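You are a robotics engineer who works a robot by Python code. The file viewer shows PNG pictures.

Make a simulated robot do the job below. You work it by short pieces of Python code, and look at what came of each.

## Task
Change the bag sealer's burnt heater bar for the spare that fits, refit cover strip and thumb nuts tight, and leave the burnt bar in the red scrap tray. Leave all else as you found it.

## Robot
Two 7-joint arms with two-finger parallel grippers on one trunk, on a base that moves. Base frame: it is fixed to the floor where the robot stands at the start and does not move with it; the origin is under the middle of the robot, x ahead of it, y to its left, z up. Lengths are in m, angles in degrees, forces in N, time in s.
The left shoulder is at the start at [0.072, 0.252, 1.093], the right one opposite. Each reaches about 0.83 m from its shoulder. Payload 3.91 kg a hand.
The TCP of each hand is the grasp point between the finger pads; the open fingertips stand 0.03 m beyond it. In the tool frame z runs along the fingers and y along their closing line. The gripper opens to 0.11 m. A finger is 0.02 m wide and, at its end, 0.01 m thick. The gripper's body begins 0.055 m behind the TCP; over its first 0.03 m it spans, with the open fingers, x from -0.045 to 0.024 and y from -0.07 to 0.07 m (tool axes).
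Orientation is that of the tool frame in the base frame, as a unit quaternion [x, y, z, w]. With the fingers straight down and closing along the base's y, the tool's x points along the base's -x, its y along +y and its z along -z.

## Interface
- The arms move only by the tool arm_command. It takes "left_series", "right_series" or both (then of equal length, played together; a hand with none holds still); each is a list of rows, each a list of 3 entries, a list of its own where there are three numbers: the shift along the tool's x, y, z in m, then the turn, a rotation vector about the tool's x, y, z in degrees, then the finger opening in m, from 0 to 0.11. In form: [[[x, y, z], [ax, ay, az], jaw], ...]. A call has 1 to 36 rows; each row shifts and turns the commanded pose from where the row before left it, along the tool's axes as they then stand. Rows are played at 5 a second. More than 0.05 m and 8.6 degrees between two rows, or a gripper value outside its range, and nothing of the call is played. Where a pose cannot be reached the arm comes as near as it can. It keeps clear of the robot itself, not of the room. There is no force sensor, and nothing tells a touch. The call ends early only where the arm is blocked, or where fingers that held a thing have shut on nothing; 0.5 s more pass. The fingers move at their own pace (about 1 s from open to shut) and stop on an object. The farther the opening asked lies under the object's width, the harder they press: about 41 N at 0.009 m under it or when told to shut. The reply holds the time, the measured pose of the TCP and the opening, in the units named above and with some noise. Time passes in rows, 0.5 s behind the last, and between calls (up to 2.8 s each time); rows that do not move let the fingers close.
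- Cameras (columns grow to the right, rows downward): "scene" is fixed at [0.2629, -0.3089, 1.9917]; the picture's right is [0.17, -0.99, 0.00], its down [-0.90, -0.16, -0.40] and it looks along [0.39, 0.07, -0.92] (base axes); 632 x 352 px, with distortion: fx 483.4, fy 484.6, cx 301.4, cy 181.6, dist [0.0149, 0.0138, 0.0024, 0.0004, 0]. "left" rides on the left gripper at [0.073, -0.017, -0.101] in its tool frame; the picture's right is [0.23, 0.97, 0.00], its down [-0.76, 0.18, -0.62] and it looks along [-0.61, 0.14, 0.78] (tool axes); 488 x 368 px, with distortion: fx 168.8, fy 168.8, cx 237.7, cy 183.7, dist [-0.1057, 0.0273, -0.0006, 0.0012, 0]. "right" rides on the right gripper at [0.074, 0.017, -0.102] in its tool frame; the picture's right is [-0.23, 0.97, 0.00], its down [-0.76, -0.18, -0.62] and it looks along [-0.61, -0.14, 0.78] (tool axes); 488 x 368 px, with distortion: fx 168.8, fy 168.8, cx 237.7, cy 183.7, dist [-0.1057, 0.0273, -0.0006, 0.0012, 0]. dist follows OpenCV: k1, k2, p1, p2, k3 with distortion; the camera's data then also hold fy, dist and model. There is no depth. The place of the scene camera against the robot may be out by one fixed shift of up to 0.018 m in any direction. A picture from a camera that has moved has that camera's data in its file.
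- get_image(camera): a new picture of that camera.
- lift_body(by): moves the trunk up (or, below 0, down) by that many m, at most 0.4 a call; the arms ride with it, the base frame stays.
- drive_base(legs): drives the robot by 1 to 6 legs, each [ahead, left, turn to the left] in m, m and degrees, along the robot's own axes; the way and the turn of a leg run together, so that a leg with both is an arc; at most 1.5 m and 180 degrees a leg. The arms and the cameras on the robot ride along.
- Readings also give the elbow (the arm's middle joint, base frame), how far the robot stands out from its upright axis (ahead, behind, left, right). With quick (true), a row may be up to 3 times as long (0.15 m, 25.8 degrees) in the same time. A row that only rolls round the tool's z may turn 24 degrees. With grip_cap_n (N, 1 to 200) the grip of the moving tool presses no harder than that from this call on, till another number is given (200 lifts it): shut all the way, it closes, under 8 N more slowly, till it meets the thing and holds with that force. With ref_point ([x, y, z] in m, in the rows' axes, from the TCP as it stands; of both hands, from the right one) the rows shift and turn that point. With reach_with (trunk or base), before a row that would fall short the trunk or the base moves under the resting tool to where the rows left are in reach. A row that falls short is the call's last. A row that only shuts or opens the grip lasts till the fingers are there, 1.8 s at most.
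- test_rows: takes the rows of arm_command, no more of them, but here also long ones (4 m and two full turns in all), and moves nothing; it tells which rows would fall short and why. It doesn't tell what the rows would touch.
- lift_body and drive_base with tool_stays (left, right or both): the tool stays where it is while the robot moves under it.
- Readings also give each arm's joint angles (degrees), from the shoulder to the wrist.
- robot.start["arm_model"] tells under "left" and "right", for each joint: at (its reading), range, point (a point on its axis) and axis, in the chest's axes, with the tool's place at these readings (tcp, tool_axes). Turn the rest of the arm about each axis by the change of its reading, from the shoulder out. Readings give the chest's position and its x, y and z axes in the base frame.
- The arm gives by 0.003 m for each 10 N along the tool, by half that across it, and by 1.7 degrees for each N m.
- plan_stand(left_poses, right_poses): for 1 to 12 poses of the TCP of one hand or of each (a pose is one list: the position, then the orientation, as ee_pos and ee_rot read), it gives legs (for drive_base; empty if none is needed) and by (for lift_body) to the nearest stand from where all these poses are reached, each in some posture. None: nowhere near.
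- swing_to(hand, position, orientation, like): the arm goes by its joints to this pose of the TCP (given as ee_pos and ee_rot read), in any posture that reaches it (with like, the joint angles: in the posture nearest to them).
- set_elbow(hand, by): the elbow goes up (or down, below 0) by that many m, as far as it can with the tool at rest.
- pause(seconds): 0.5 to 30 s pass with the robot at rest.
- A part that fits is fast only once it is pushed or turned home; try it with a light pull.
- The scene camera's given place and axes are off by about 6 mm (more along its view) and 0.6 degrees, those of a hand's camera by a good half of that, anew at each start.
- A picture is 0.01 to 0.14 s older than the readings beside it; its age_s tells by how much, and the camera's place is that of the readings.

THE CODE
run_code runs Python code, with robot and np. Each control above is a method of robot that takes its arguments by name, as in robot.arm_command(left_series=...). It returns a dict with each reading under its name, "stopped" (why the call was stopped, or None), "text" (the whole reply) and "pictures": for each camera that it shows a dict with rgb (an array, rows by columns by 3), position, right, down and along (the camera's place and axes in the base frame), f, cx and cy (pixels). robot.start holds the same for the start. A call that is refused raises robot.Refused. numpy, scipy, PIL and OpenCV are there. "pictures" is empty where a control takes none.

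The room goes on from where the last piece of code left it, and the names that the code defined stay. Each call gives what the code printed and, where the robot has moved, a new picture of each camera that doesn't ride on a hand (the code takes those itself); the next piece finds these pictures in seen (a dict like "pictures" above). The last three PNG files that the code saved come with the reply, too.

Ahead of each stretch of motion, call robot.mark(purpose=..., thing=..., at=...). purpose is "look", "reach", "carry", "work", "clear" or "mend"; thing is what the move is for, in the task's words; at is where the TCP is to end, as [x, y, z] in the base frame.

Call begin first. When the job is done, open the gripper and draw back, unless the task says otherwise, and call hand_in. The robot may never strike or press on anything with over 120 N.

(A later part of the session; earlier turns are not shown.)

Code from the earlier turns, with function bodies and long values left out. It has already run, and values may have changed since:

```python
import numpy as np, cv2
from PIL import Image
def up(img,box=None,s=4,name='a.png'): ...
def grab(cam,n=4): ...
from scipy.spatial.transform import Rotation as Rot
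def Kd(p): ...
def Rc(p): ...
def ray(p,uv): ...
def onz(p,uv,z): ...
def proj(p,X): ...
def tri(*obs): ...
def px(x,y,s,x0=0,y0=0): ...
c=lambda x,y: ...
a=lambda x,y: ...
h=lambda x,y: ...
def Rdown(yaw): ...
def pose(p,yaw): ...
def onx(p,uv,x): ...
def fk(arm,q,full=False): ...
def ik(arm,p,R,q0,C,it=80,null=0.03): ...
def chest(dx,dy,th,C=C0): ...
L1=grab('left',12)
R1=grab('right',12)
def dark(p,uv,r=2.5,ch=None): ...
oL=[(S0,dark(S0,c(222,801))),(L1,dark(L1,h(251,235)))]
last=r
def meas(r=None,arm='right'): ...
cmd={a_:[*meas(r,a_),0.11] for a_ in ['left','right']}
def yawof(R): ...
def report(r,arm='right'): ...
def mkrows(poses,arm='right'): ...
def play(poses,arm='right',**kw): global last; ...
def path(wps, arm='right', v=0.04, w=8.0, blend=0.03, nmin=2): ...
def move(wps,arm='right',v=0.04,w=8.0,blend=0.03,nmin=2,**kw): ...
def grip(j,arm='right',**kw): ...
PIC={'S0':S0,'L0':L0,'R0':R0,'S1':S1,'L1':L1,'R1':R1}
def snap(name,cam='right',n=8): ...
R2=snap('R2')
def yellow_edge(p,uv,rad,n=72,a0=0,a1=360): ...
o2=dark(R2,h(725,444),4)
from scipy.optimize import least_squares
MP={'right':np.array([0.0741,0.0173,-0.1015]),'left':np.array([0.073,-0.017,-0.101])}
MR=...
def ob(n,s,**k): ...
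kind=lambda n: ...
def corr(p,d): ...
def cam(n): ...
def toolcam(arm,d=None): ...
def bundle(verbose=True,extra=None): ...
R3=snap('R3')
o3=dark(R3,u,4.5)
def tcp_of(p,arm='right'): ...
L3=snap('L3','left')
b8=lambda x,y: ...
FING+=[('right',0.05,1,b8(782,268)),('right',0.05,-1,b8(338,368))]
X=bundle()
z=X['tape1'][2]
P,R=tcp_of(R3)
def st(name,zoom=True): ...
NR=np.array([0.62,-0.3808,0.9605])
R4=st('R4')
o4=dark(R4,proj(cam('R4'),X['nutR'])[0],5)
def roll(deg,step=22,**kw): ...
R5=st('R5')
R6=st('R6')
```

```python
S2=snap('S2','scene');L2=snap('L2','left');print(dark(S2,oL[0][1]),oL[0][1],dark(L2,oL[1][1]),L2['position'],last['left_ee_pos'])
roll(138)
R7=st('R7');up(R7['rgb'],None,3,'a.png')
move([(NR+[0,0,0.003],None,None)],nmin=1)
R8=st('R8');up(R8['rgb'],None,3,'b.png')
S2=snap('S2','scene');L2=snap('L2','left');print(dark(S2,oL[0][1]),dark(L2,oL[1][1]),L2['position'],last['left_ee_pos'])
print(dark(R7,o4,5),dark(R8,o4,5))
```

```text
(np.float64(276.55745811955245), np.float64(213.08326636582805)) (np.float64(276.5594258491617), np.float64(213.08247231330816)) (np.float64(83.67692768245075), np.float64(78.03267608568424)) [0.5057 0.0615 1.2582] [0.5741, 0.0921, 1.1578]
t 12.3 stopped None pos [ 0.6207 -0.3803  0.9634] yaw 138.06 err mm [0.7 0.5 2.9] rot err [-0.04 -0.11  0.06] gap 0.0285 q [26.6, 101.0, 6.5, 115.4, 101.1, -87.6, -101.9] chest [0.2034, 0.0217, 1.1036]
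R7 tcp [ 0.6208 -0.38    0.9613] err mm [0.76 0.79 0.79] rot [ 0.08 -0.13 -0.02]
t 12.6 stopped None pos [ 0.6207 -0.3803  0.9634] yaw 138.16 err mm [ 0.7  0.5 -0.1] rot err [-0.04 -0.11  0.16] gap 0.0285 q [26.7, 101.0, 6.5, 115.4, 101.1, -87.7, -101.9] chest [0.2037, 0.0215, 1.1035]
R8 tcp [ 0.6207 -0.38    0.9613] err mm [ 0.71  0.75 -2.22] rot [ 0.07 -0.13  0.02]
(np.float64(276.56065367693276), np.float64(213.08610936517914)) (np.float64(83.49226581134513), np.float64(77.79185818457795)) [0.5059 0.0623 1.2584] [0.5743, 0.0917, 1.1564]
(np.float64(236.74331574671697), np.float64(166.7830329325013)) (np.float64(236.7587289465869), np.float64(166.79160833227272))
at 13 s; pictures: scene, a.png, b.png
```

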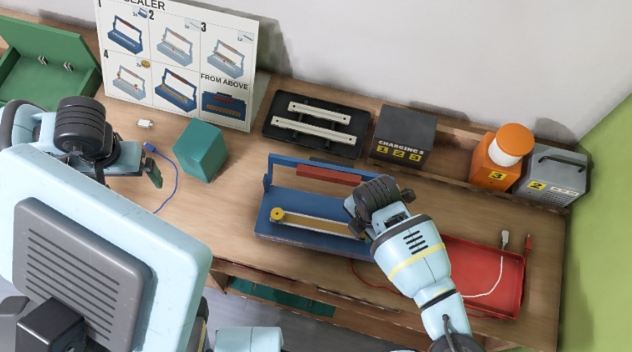

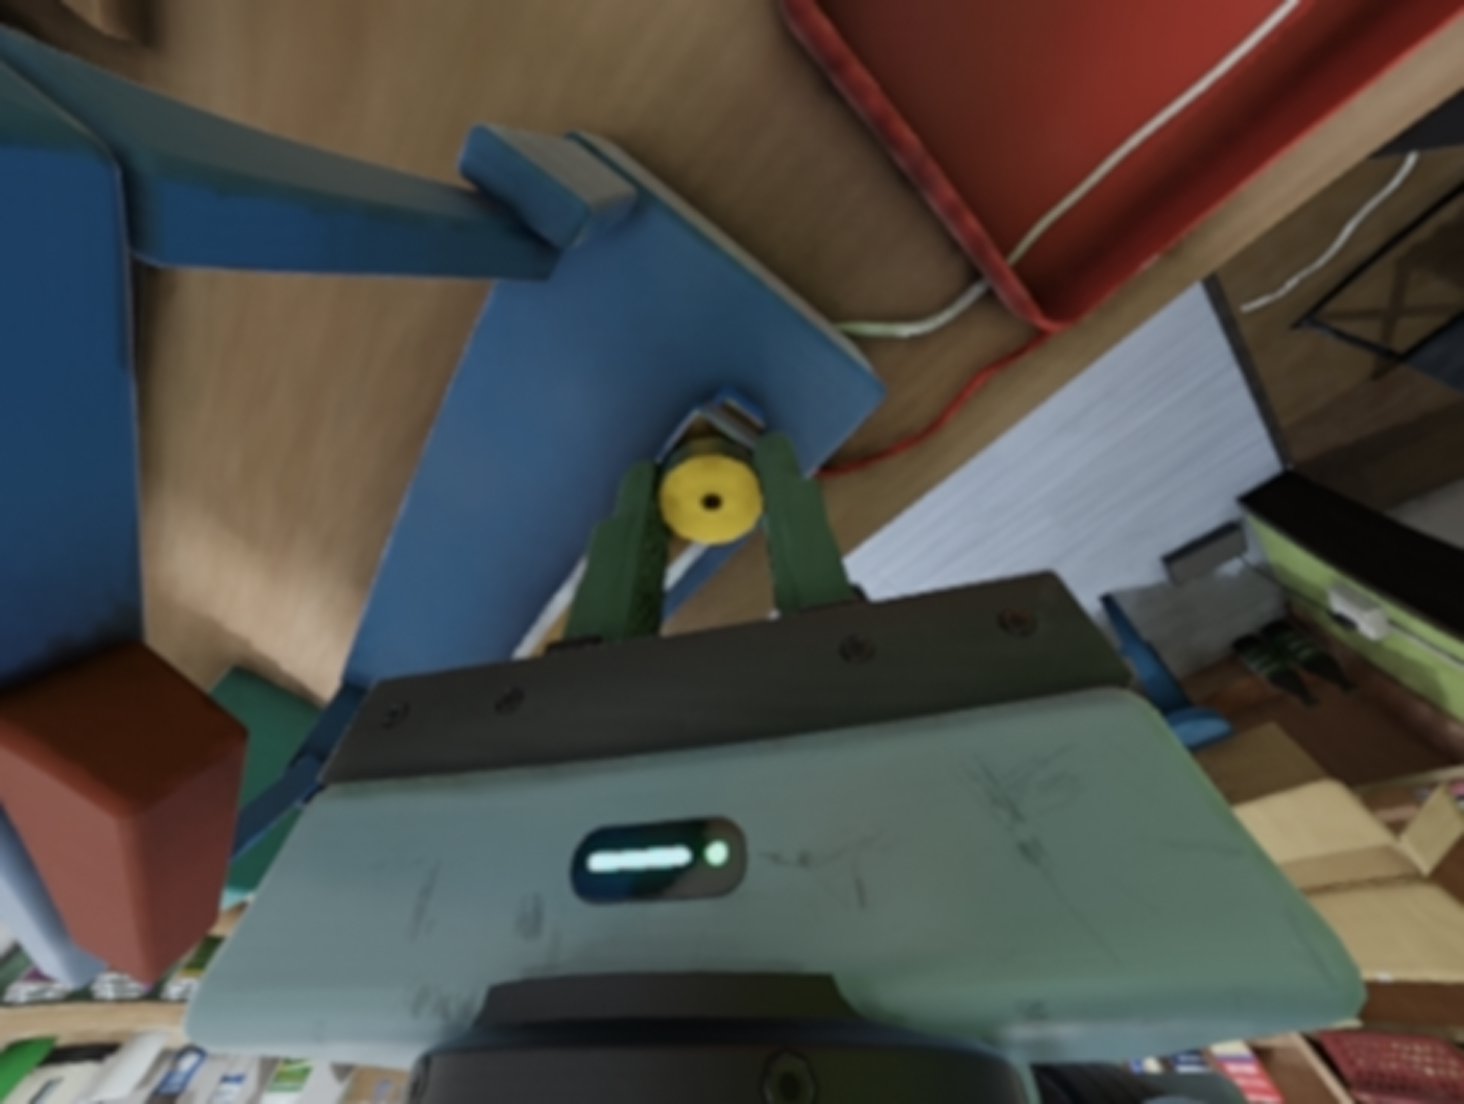

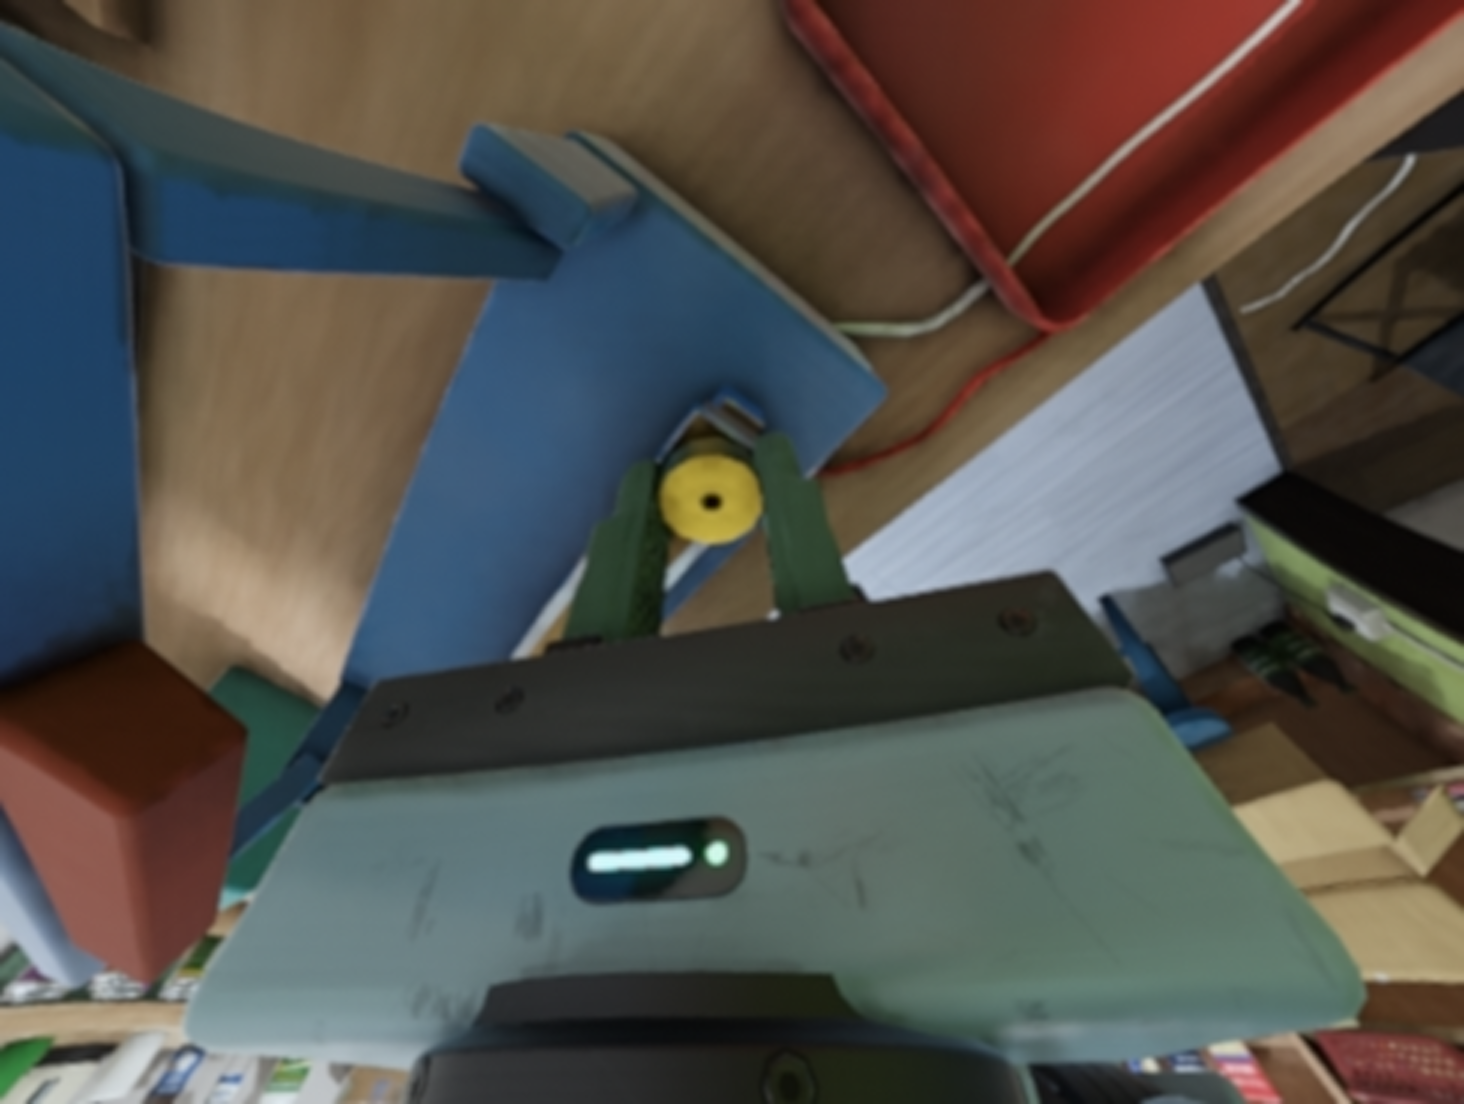

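```python
R9=st('R9')
def flow(pa,pb,box):
    x0,y0,x1,y1=box
    A=cv2.cvtColor(pa['rgb'],cv2.COLOR_RGB2GRAY).astype(np.float32);B=cv2.cvtColor(pb['rgb'],cv2.COLOR_RGB2GRAY).astype(np.float32)
    W=np.array([[1,0,x0],[0,1,y0]],np.float32)
    cc,W=cv2.findTransformECC(A[y0:y1,x0:x1],B,W,cv2.MOTION_TRANSLATION,(3,100,1e-6),None,3)
    return np.array([W[0,2]-x0,W[1,2]-y0,cc])
print(flow(R7,R8,(150,35,220,95)),flow(R7,R9,(150,35,220,95)))
print(robot.get_image(camera='right'))
```

```text
R9 tcp [ 0.6207 -0.38    0.9613] err mm [ 0.71  0.75 -2.22] rot [ 0.07 -0.13  0.02]
[ 0.177  -0.1571  0.9981] [ 0.1705 -0.151   0.9981]
{'stopped': None, 'text': 'taken', 'taken': '', 'pictures': {'right': {'position': array([ 0.664 , -0.4426,  1.0628]), 'right': array([-0.8195, -0.5729, -0.0034]), 'down': array([-0.45  ,  0.6399,  0.6228]), 'along': array([-0.3547,  0.512 , -0.7824]), 'f': 168.8, 'cx': 237.7, 'cy': 183.7, 'fy': 168.8, 'dist': array([-0.1057,  0.0273, -0.0006,  0.0012,  0.    ]), 'model': 'radial', 'age_s': 0.05, 'rgb': array([[[ 25,  19,  12],
        [ 28,  21,  15],
        [ 32,  24,  18],
        ...,
        [ 98,  30,  23],
        [100,  32,  24],
        [100,  31,  23]],

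       [[ 24,  18,  12],
        [ 26,  20,  14],
        [ 30,  23,  17],
        ...,
        [ 99,  29,  22],
        [102,  31,  23],
        [105,  31,  23]],

       [[ 21,  16,  11],
        [ 23,  18,  12],
        [ 25,  19,  13],
        ...,
        [103,  30,  23],
        [110,  34,  26],
        [118,  39,  30]],

       ...,

       [[101, 142,  99],
        [127, 157, 122],
        [155, 173, 147],
        ...,
        [ 78,  39,  38],
        [ 80,  42,  40],
        [ 86,  49,  47]],

       [[137, 161, 131],
        [159, 175, 151],
        [174, 183, 165],
        ...,
        [ 76,  40,  38],
        [ 79,  44,  42],
        [ 88,  55,  52]],

       [[168, 179, 159],
        [175, 183, 166],
        [181, 186, 172],
        ...,
        [ 78,  42,  40],
        [ 81,  47,  44],
        [ 86,  53,  51]]], shape=(368, 488, 3), dtype=uint8)}}}
at 13 s; pictures: none, as the robot has not moved
```

```python
def rollp(p,R,j,deg,step=22):
    n=1
    while True:
        sp=np.minimum(1,np.minimum(np.arange(n)+1,n-np.arange(n))/2.0)
        if sp.sum()*step>=abs(deg):break
        n+=1
    return [(p,R*Rot.from_euler('z',-x,degrees=True),j) for x in np.cumsum(sp)/sp.sum()*deg]
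p=NR+[0.0003,0,0.0005];R=cmd['right'][1]
play([(p,R,0.018),(p,R,0.04)]+rollp(p,R,0.04,-238))
R10=st('R10');print(dark(R10,o4,5),o4,flow(R4,R10,(290,100,380,180)))
up(R10['rgb'],(165,110,330,220),8,'a.png')
```

```text
t 16.0 stopped None pos [ 0.6182 -0.3805  0.9614] yaw -100.14 err mm [-2.1  0.3  0.4] rot err [-0.07  0.09 -0.14] gap 0.0406 q [24.0, 128.0, -10.8, 115.4, 120.7, -60.6, 125.6] chest [0.2031, 0.0216, 1.1035]
R10 tcp [ 0.6189 -0.3803  0.9621] err mm [-1.36  0.51  1.06] rot [-0.19  0.04 -0.23]
(np.float64(238.0836431827734), np.float64(166.78534708525976)) (np.float64(237.34269309422683), np.float64(166.66993865030676)) [ 0.1081 -0.7543  0.9965]
at 16 s; pictures: scene, a.png
```

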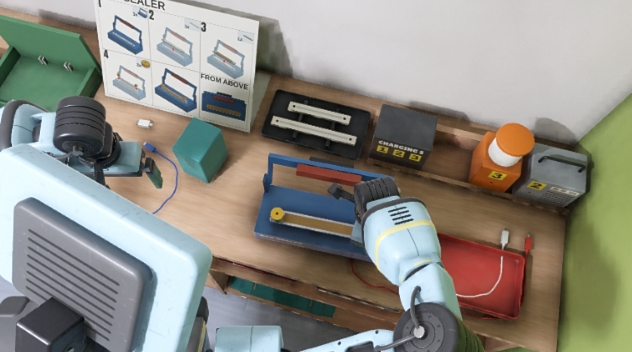

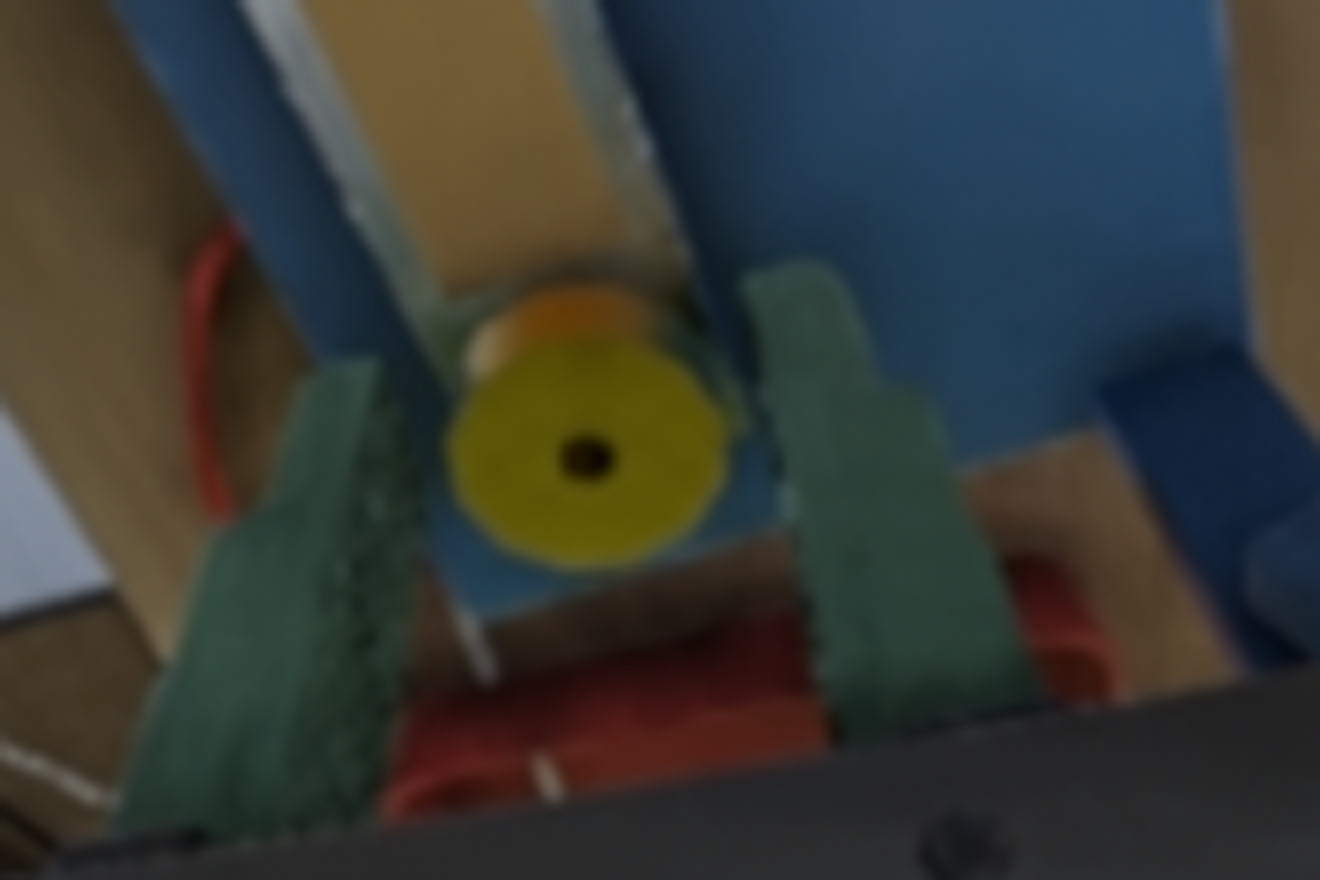

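```python
p,R,_=cmd['right'];p2=p+[0.0005,0,0.003]
play([(p,R,0.018),(p2,R,0.018)]+rollp(p2,R,0.018,238))
R11=st('R11');print(dark(R11,o4,5),flow(R7,R11,(150,35,220,95)))
up(R11['rgb'],(165,110,330,220),8,'a.png');up(R7['rgb'],(165,110,330,220),8,'b.png')
```

```text
t 19.7 stopped None pos [ 0.6197 -0.3793  0.962 ] yaw 138.31 err mm [-1.1  1.5 -2. ] rot err [0.04 0.11 0.31] gap 0.027 q [25.4, 100.8, 7.8, 115.3, 101.0, -88.1, -102.0] chest [0.2023, 0.0226, 1.1043]
R11 tcp [ 0.6194 -0.3811  0.9622] err mm [-1.45 -0.32 -1.82] rot [-0.06  0.19  0.2 ]
(np.float64(236.6715909534107), np.float64(166.9723610142095)) [ 0.3328 -0.6929  0.9925]
at 20 s; pictures: scene, a.png, b.png
```

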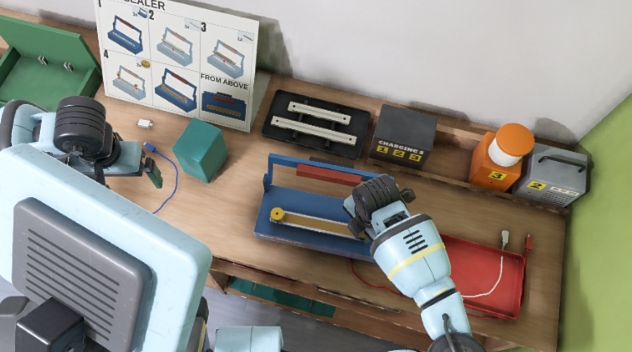

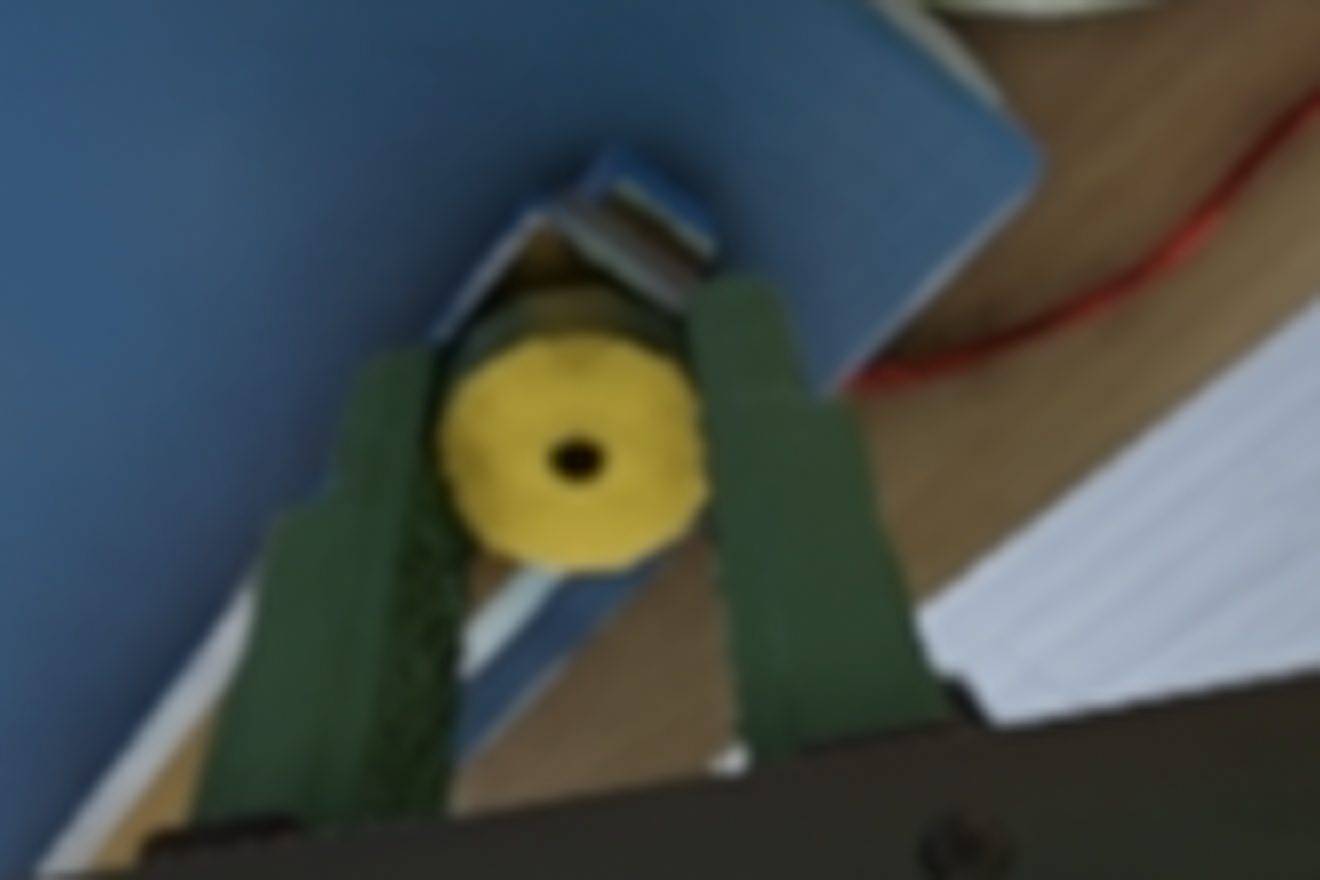

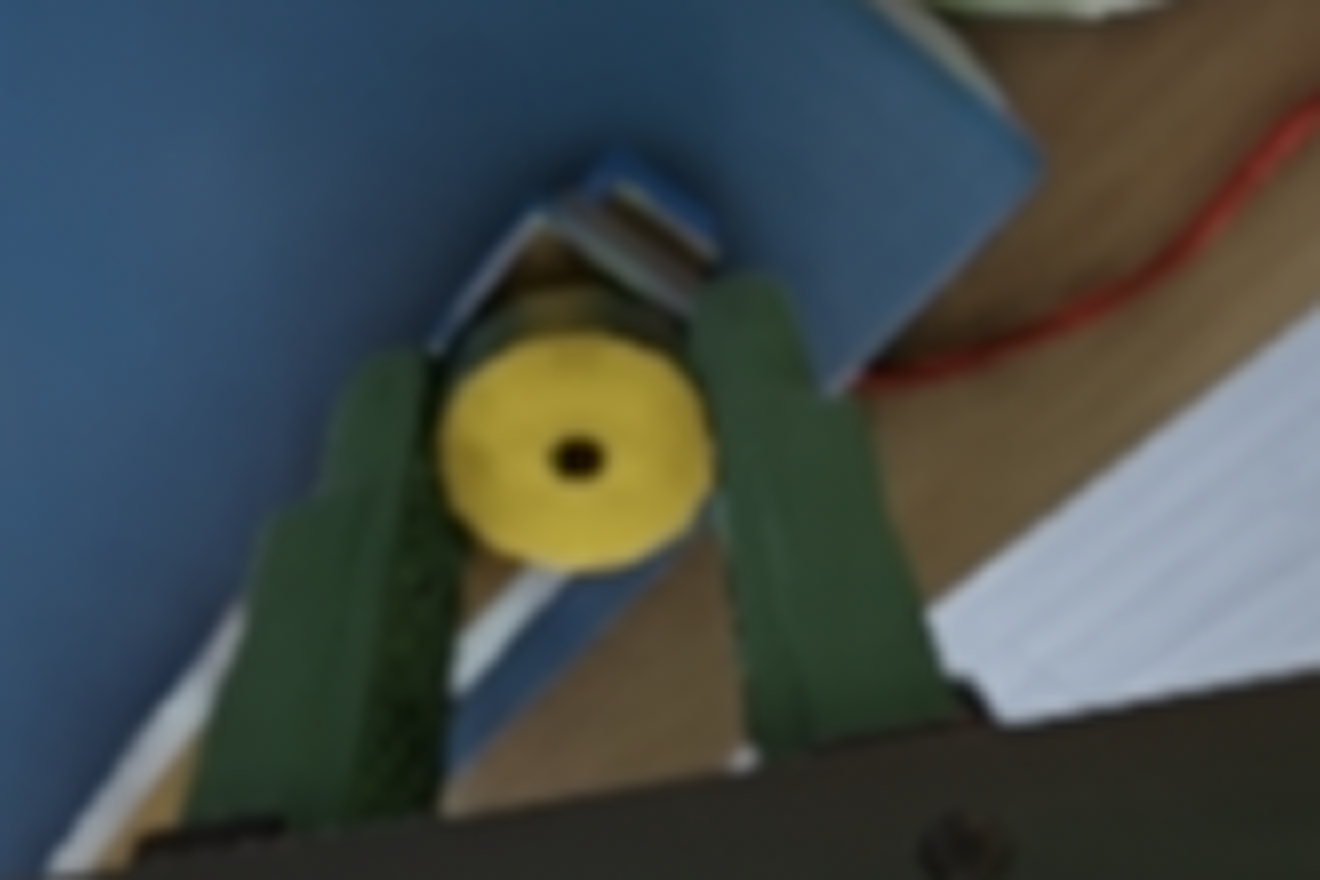

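```python
def stroke(p,deg,pull,jo=0.04,jc=0.016):
    R=cmd['right'][1];j=cmd['right'][2]
    A=[(p,R,j),(p,R,jo)]+rollp(p,R,jo,-deg);R=A[-1][1];p2=p+[0,0,pull]
    return play(A+[(p,R,jc),(p2,R,jc)]+rollp(p2,R,jc,deg))
stroke(NR+[0.0006,0,0.0012],238,0.003)
R12=st('R12');print(dark(R12,o4,5),flow(R7,R12,(150,35,220,95)))
up(R12['rgb'],(165,110,330,220),8,'a.png')
```

```text
t 26.5 stopped None pos [ 0.6199 -0.3803  0.9635] yaw 138.06 err mm [-0.7  0.5 -1.2] rot err [-0.25 -0.02  0.06] gap 0.027 q [26.0, 100.6, 7.8, 115.4, 100.9, -88.5, -101.8] chest [0.2036, 0.0232, 1.1027]
R12 tcp [ 0.6192 -0.38    0.9634] err mm [-1.37  0.8  -1.25] rot [-0.12 -0.02  0.02]
(np.float64(236.75716357453618), np.float64(166.30369555433316)) [ 0.5892 -0.88    0.9822]
at 27 s; pictures: scene, a.png
```

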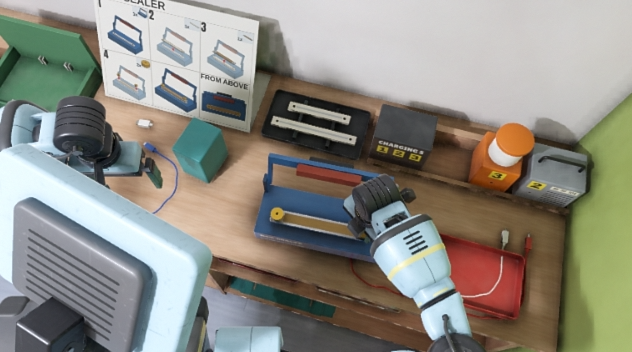

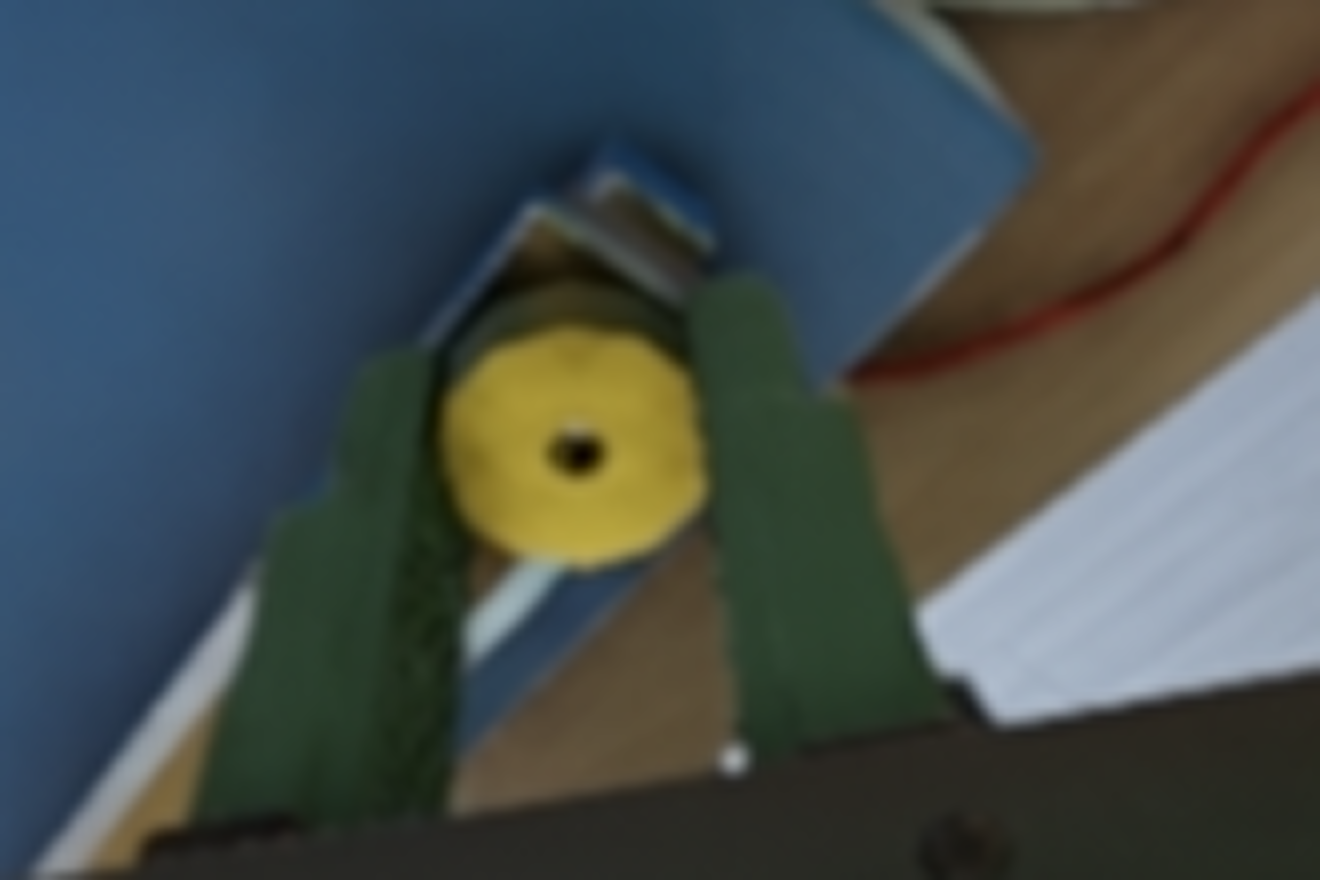

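```python
def track(pa,pb,uv,w=9,guess=None):
    u,v=int(round(uv[0])),int(round(uv[1]))
    A=pa['rgb'].astype(np.float32);B=pb['rgb'].astype(np.float32)
    A=cv2.GaussianBlur(A,(0,0),0.8);B=cv2.GaussianBlur(B,(0,0),0.8)
    T=A[v-w:v+w+1,u-w:u+w+1];g=np.zeros(2) if guess is None else np.array(guess)-uv
    def res(d):
        from scipy.ndimage import map_coordinates
        Y,X_=np.mgrid[-w:w+1,-w:w+1]
        Q=np.stack([map_coordinates(B[...,k],[Y+v+d[1],X_+u+d[0]],order=1) for k in range(3)],-1)
        return (Q/Q.mean((0,1))-T/T.mean((0,1))).ravel()
    c_=min([g+[i,j] for i in range(-4,5,2) for j in range(-4,5,2)],key=lambda d:(res(d)**2).sum())
    s=least_squares(res,c_+0.1,diff_step=None,method='lm',x_scale=1.0);return np.array(uv)+s.x
def relpose(na,nb,pts):
    ca=cam(na);Xs=np.array([onz(ca,uv,z) for uv,z in pts]);U=np.array([track(PIC[na],PIC[nb],uv) for uv,z in pts])
    P0,_=tcp_of(PIC[na])
    def res(x):
        Rr=Rot.from_rotvec(x[3:],degrees=True);q=dict(ca);q['position']=P0+x[:3]/1000+Rr.apply(ca['position']-P0)
        for k in ['right','down','along']:q[k]=Rr.apply(ca[k])
        return (proj(q,Xs)-U).ravel()
    s=least_squares(res,np.zeros(6),loss='soft_l1',f_scale=0.15);return s.x.round(2),round(float(np.std(s.fun)),2)
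pts7=[(h(470,135),.95),(h(570,240),.95),(h(880,390),.898),(h(1050,322),.875),(h(930,432),.85),(h(1210,280),0.),(h(1300,325),0.),(h(1355,610),.3),(h(243,735),1.025),(h(145,643),1.02),(h(722,395),.905),(h(1430,820),.8),(h(900,330),.85)]
for n in ['R8','R11','R12']:print(n,relpose('R7',n,pts7),(PIC[n]['cmd'][0]-R7['cmd'][0])*1000)
pts4=[(px(205,240,8,165,110),.85),(px(480,620,8,165,110),.898),(px(1100,390,8,165,110),.898),(px(1245,345,8,165,110),.898),(px(445,295,8,165,110),.927),(h(340,600),0),(h(180,470),.1),(h(110,295),.1),(h(200,670),.3)]
for n in ['R5','R10']:print(n,relpose('R4',n,pts4),(PIC[n]['cmd'][0]-R4['cmd'][0])*1000)
```

```text
R8 (array([ 0.01, -0.06,  0.02, -0.02, -0.  ,  0.13]), 0.21) [0. 0. 3.]
R11 (array([-0.06,  0.3 ,  0.03, -0.23,  0.29,  0.31]), 0.68) [0.8 0.  3.5]
R12 (array([-0.16,  0.54,  1.79, -0.35,  0.06,  0.11]), 0.51) [0.6 0.  4.2]
R5 (array([ 0.5 ,  0.04,  0.33, -0.  , -0.09,  0.01]), 0.25) [0. 0. 0.]
R10 (array([-0.71, -0.14, -0.22, -0.08, -0.19,  0.15]), 0.13) [0.3 0.  0.5]
at 27 s; pictures: none, as the robot has not moved
```

```python
move([(cmd['right'][0]+[0,0,0.003],None,None)],nmin=2)
R13=st('R13');print(dark(R13,o4,5),relpose('R12','R13',pts7))
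up(R13['rgb'],(165,110,330,220),8,'a.png')
```

```text
t 27.1 stopped None pos [ 0.6199 -0.3803  0.9635] yaw 138.06 err mm [-0.7  0.5 -4.2] rot err [-0.25 -0.02  0.06] gap 0.027 q [26.1, 100.7, 7.7, 115.4, 101.0, -88.6, -101.7] chest [0.2039, 0.023, 1.1026]
R13 tcp [ 0.6193 -0.38    0.9634] err mm [-1.33  0.77 -4.29] rot [-0.1   0.02 -0.  ]
(np.float64(236.76969016794263), np.float64(166.3050222453806)) (array([ 0.04, -0.07, -0.01,  0.08,  0.07,  0.13]), 0.12)
at 27 s; pictures: scene, a.png
```

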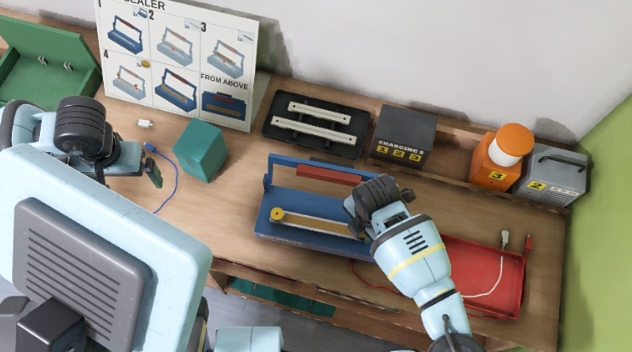

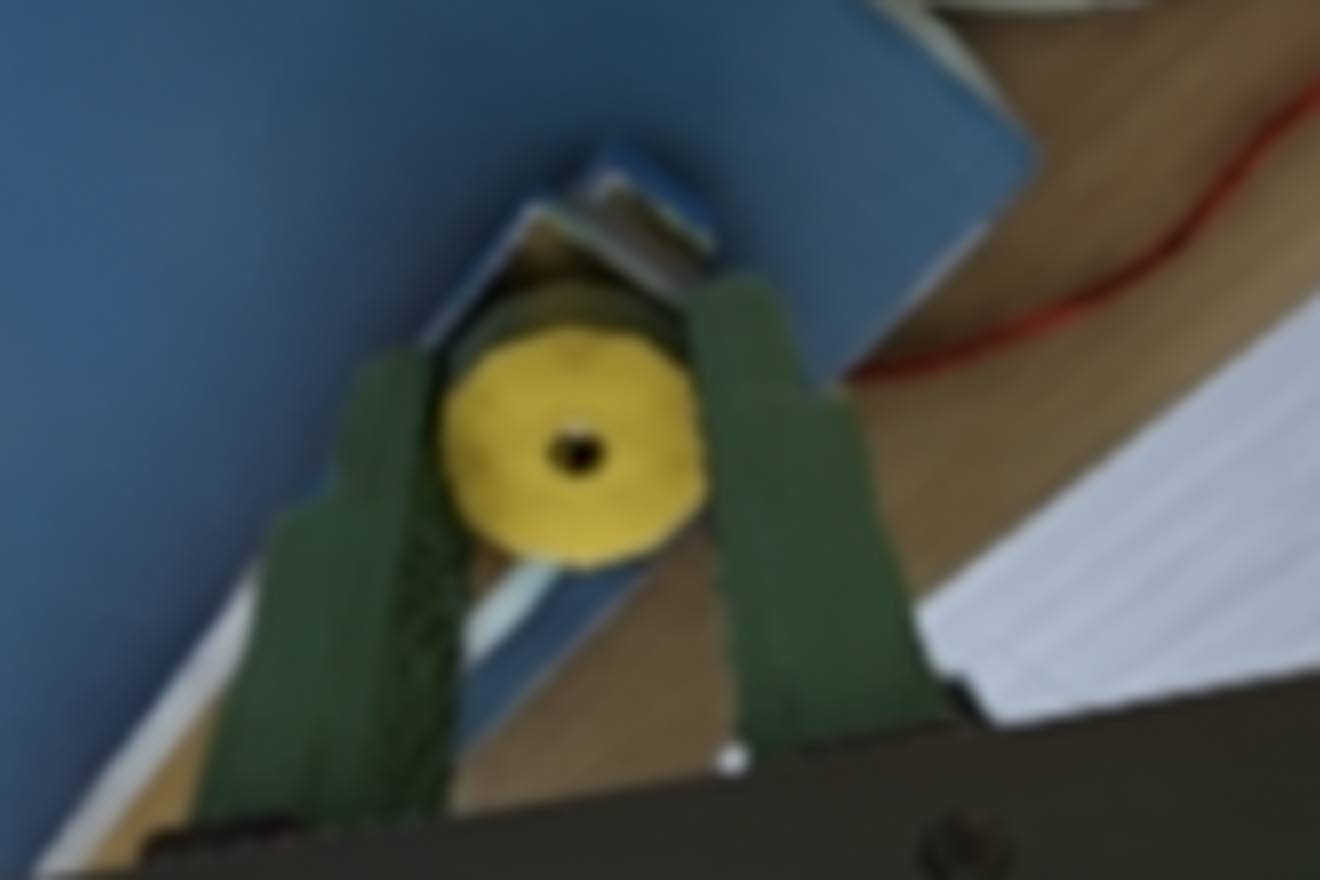

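```python
tiles=[]
for n in ['R4','R5','R6','R7','R10','R11','R12','R13']:
    cm=cam(n);o=dark(PIC[n],o4,5);tc=toolcam('right');oo,v=ray(tc,o);P=oo+v*(0.019-oo[2])/v[2]
    g=np.linspace(-0.02,0.02,330);XX,YY=np.meshgrid(g,g)
    uv=proj(tc,np.c_[P[0]-YY.ravel(),P[1]+XX.ravel(),np.full(XX.size,P[2])]).reshape(330,330,2).astype(np.float32)
    t=cv2.remap(PIC[n]['rgb'],uv[...,0],uv[...,1],cv2.INTER_CUBIC).astype(float);t=(t/np.percentile(t,98)*240).clip(0,255).astype(np.uint8);cv2.putText(t,n,(5,20),0,0.6,(255,255,255),2);tiles.append(t)
Image.fromarray(np.vstack([np.hstack(tiles[:4]),np.hstack(tiles[4:])])).save('a.png')
for n in ['R8','R11','R12','R13']:
    print(n,[ (track(R7,PIC[n],np.array(b8(*u)),w)-b8(*u)).round(2) for u,w in [((580,205),7),((1030,165),7)]], np.array(dark(PIC[n],o4,5))-dark(R7,o4,5))
print([ (track(R4,R10,np.array(b8(*u)),w)-b8(*u)).round(2) for u,w in [((430,260),5),((480,640),5),((1100,390),7)]], np.array(dark(R10,o4,5))-o4)
print(proj(cam('R7'),[[0.62,-0.381,0.942],[0.62,-0.381,0.943]]))
```

```text
R8 [array([-0.05, -0.04]), array([0.37, 0.13])] [0.0154 0.0086]
R11 [array([-0.24, -0.34]), array([0.36, 0.23])] [-0.0717  0.1893]
R12 [array([-0.3 , -0.79]), array([-0.66, -0.81])] [ 0.0138 -0.4793]
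R13 [array([-0.27, -0.8 ]), array([-0.66, -0.78])] [ 0.0264 -0.478 ]
[array([ 0.56, -0.39]), array([ 0.11, -0.11]), array([ 0.43, -0.32])] [0.741  0.1154]
[[238.6739 166.2708]
 [238.6776 166.8969]]
at 27 s; pictures: a.png
```

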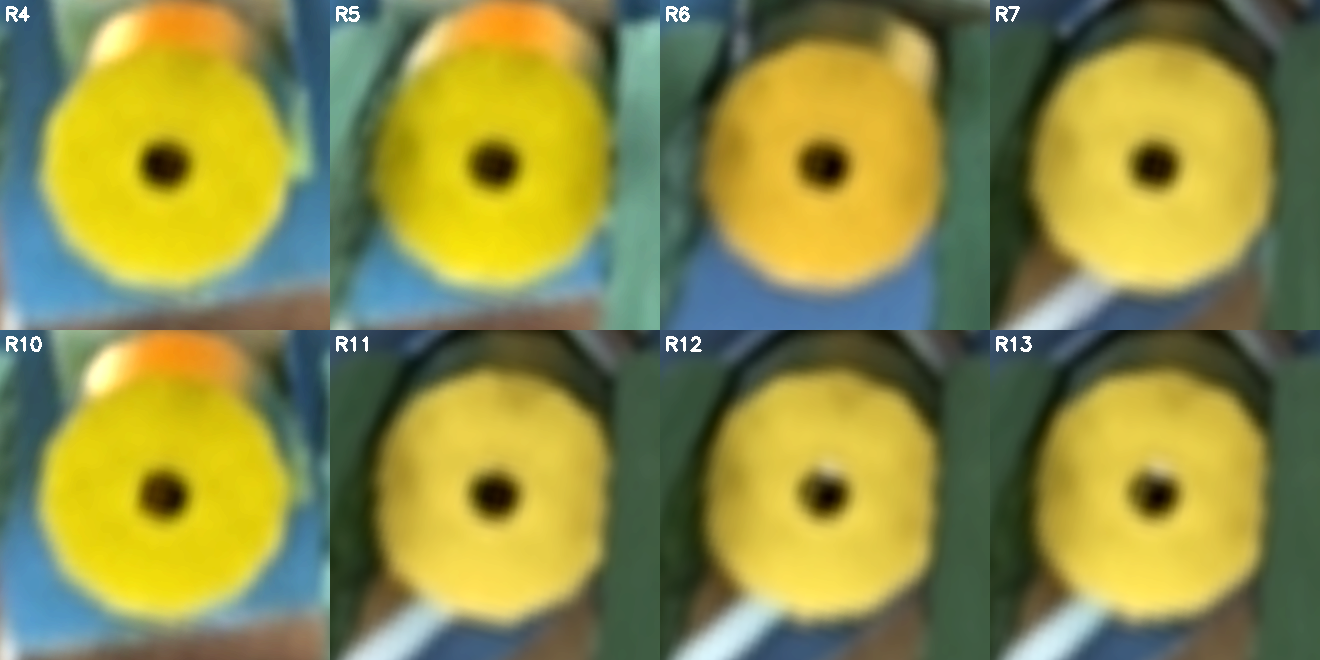

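```python
from scipy.ndimage import map_coordinates
def prep(p,s=1.0):
    A=np.log(p['rgb'].astype(np.float32)+8);return cv2.GaussianBlur(A,(0,0),s)-cv2.GaussianBlur(A,(0,0),3.5)
def direct(na,nb,regs,x0=None):
    ca=cam(na);A=prep(PIC[na]);B=prep(PIC[nb]);Xs=[];Ts=[]
    K,d=Kd(ca)
    for poly,z in regs:
        m=np.zeros(A.shape[:2],np.uint8);cv2.fillPoly(m,[np.round(np.array(poly)/3).astype(np.int32)],1)
        v,u=np.nonzero((m>0)&(cv2.dilate(abs(A).max(2),np.ones((3,3)))>0.04))
        n=cv2.undistortPointsIter(np.c_[u,v].astype(float)[:,None],K,d,None,None,(3,100,1e-9))[:,0]
        V=np.c_[n,np.ones(len(n))]@Rc(ca).T;Xs.append(ca['position']+V*((z-ca['position'][2])/V[:,2:]));Ts.append(A[v,u])
    Xs=np.vstack(Xs);Ts=np.vstack(Ts);P0,_=tcp_of(PIC[na])
    def res(x):
        Rr=Rot.from_rotvec(x[3:],degrees=True);q=dict(ca);q['position']=P0+x[:3]/1000+Rr.apply(ca['position']-P0)
        for k in ['right','down','along']:q[k]=Rr.apply(ca[k])
        U=proj(q,Xs);return (np.stack([map_coordinates(B[...,k],[U[:,1],U[:,0]],order=1,mode='nearest') for k in range(3)],-1)-Ts).ravel()
    jac=lambda x:np.stack([(res(x+e*0.05)-res(x-e*0.05))/0.1 for e in np.eye(6)],1)
    s=least_squares(res,np.zeros(6) if x0 is None else x0,jac=jac,loss='soft_l1',f_scale=0.03,max_nfev=30);return s.x.round(2),round(float(np.std(s.fun)),3)
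regs7=[([(430,110),(640,110),(640,250),(450,230)],.94),([(330,670),(480,290),(520,290),(370,670)],.898),([(650,170),(900,380),(830,460),(800,400),(640,220)],.898),([(770,0),(1450,0),(1060,350)],.87),([(850,440),(1020,330),(1040,360),(850,490)],.85),([(880,560),(1210,260),(1460,130),(1460,400),(1230,480)],0.),([(10,680),(140,620),(260,730),(210,930),(130,960),(10,800)],1.025),([(100,150),(150,150),(165,620),(115,620)],1.02),([(1240,480),(1460,520),(1460,720),(1240,560)],.3)]
for n in ['R8','R11','R12','R13']:print(n,direct('R7',n,regs7),track(R7,PIC[n],np.array([236.7,165]),15)-[236.7,165])
```

```text
R8 (array([-0.01, -0.  ,  0.  ,  0.  , -0.01,  0.11]), 0.019) [-0.0059 -0.0001]
R11 (array([-0.19,  0.25,  0.1 , -0.15,  0.29,  0.22]), 0.031) [-0.0766  0.0893]
R12 (array([-0.35,  0.29,  1.91, -0.19,  0.1 ,  0.1 ]), 0.04) [-0.0826 -0.645 ]
R13 (array([-0.34,  0.26,  1.92, -0.17,  0.16,  0.18]), 0.041) [-0.1083 -0.6387]
at 27 s; pictures: none, as the robot has not moved
```

```python
print('pad',tri((cam('R3'),h(1153,428)),(cam('R7'),h(128,812))),tri((cam('R3'),h(1057,398)),(cam('R7'),h(245,735))))
stroke(NR+[0.0006,0,0.002],240,0.004)
R14=st('R14');print(dark(R14,o4,5),direct('R12','R14',regs7))
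up(R14['rgb'],(165,110,330,220),8,'a.png')
```

```text
pad (array([ 0.6915, -0.3532,  1.0416]), [0.0, 0.0]) (array([ 0.6865, -0.3526,  1.0288]), [0.0002, 0.0002])
t 33.9 stopped None pos [ 0.6186 -0.3803  0.9649] yaw 138.06 err mm [-2.   0.5 -1.6] rot err [0.15 0.07 0.06] gap 0.027 q [25.3, 100.1, 8.7, 115.2, 100.9, -89.1, -101.7] chest [0.2025, 0.023, 1.1045]
R14 tcp [ 0.6201 -0.3786  0.9637] err mm [-0.49  2.22 -2.76] rot [ 0.08  0.21 -0.07]
(np.float64(236.62376168550298), np.float64(166.02103390539975)) (array([-0.13,  0.05,  0.81,  0.24,  0.21, -0.01]), 0.028)
at 34 s; pictures: scene, a.png
```

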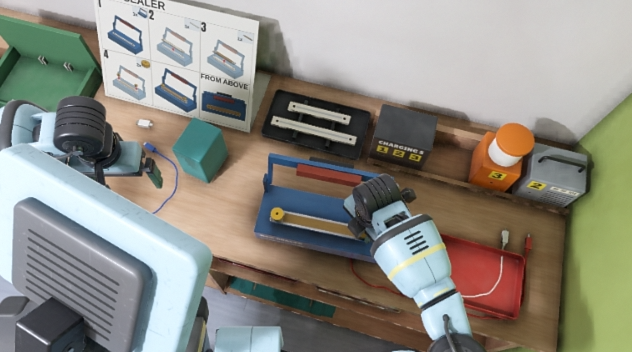

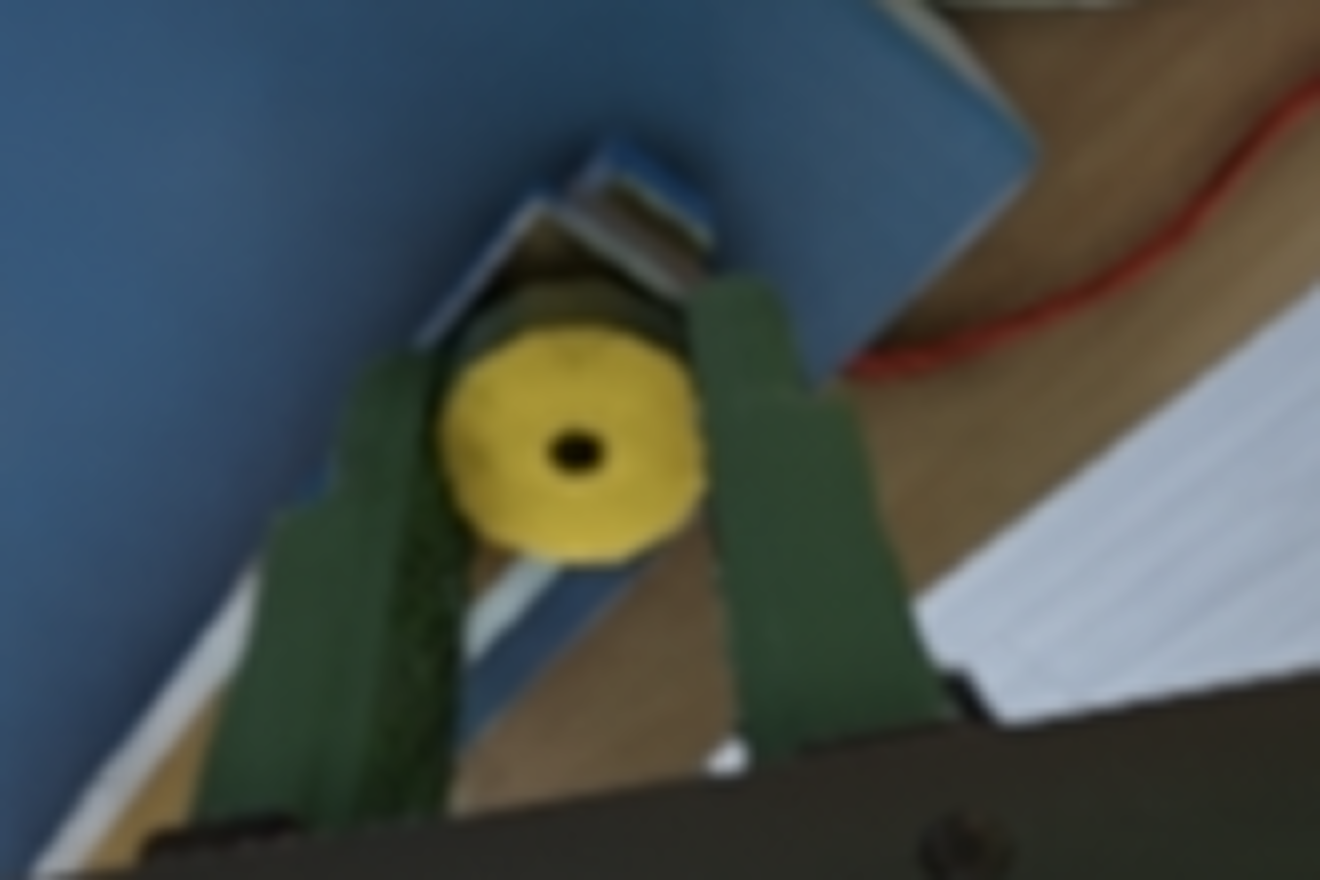

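```python
prev='R14'
for k in range(2):
    stroke(NR+[0.0006,0,0.0026+0.0007*k],240,0.0045)
    n='R%d'%(15+k);p=st(n);d=direct(prev,n,regs7);print(dark(p,o4,5),d);prev=n
    up(p['rgb'],(165,110,330,220),8,'a.png')
    if d[0][2]>2 or d[1]>0.06:break
```

```text
t 40.6 stopped None pos [ 0.6196 -0.38    0.9657] yaw 138.42 err mm [-1.   0.8 -1.9] rot err [0.25 0.02 0.42] gap 0.0268 q [25.7, 99.6, 9.1, 115.3, 100.7, -89.8, -102.0] chest [0.2037, 0.0214, 1.1038]
R15 tcp [ 0.6187 -0.3808  0.9651] err mm [-1.92 -0.03 -2.54] rot [0.15 0.   0.3 ]
(np.float64(236.5376393623883), np.float64(165.67502073159494)) (array([-0.14, -0.07,  1.25,  0.09, -0.1 ,  0.2 ]), 0.028)
t 47.4 stopped None pos [ 0.6201 -0.3803  0.9652] yaw 138.53 err mm [-0.5  0.5 -3.1] rot err [0.08 0.21 0.53] gap 0.0287 q [24.6, 99.7, 10.1, 115.2, 100.6, -89.9, -101.9] chest [0.2039, 0.0211, 1.1037]
R16 tcp [ 0.6209 -0.3806  0.9635] err mm [ 0.31  0.15 -4.78] rot [-0.06  0.12  0.35]
(np.float64(236.73966127710048), np.float64(166.9369124239095)) (array([ 0.45, -0.31, -0.46, -0.25,  0.11,  0.15]), 0.03)
at 47 s; pictures: scene, a.png
```

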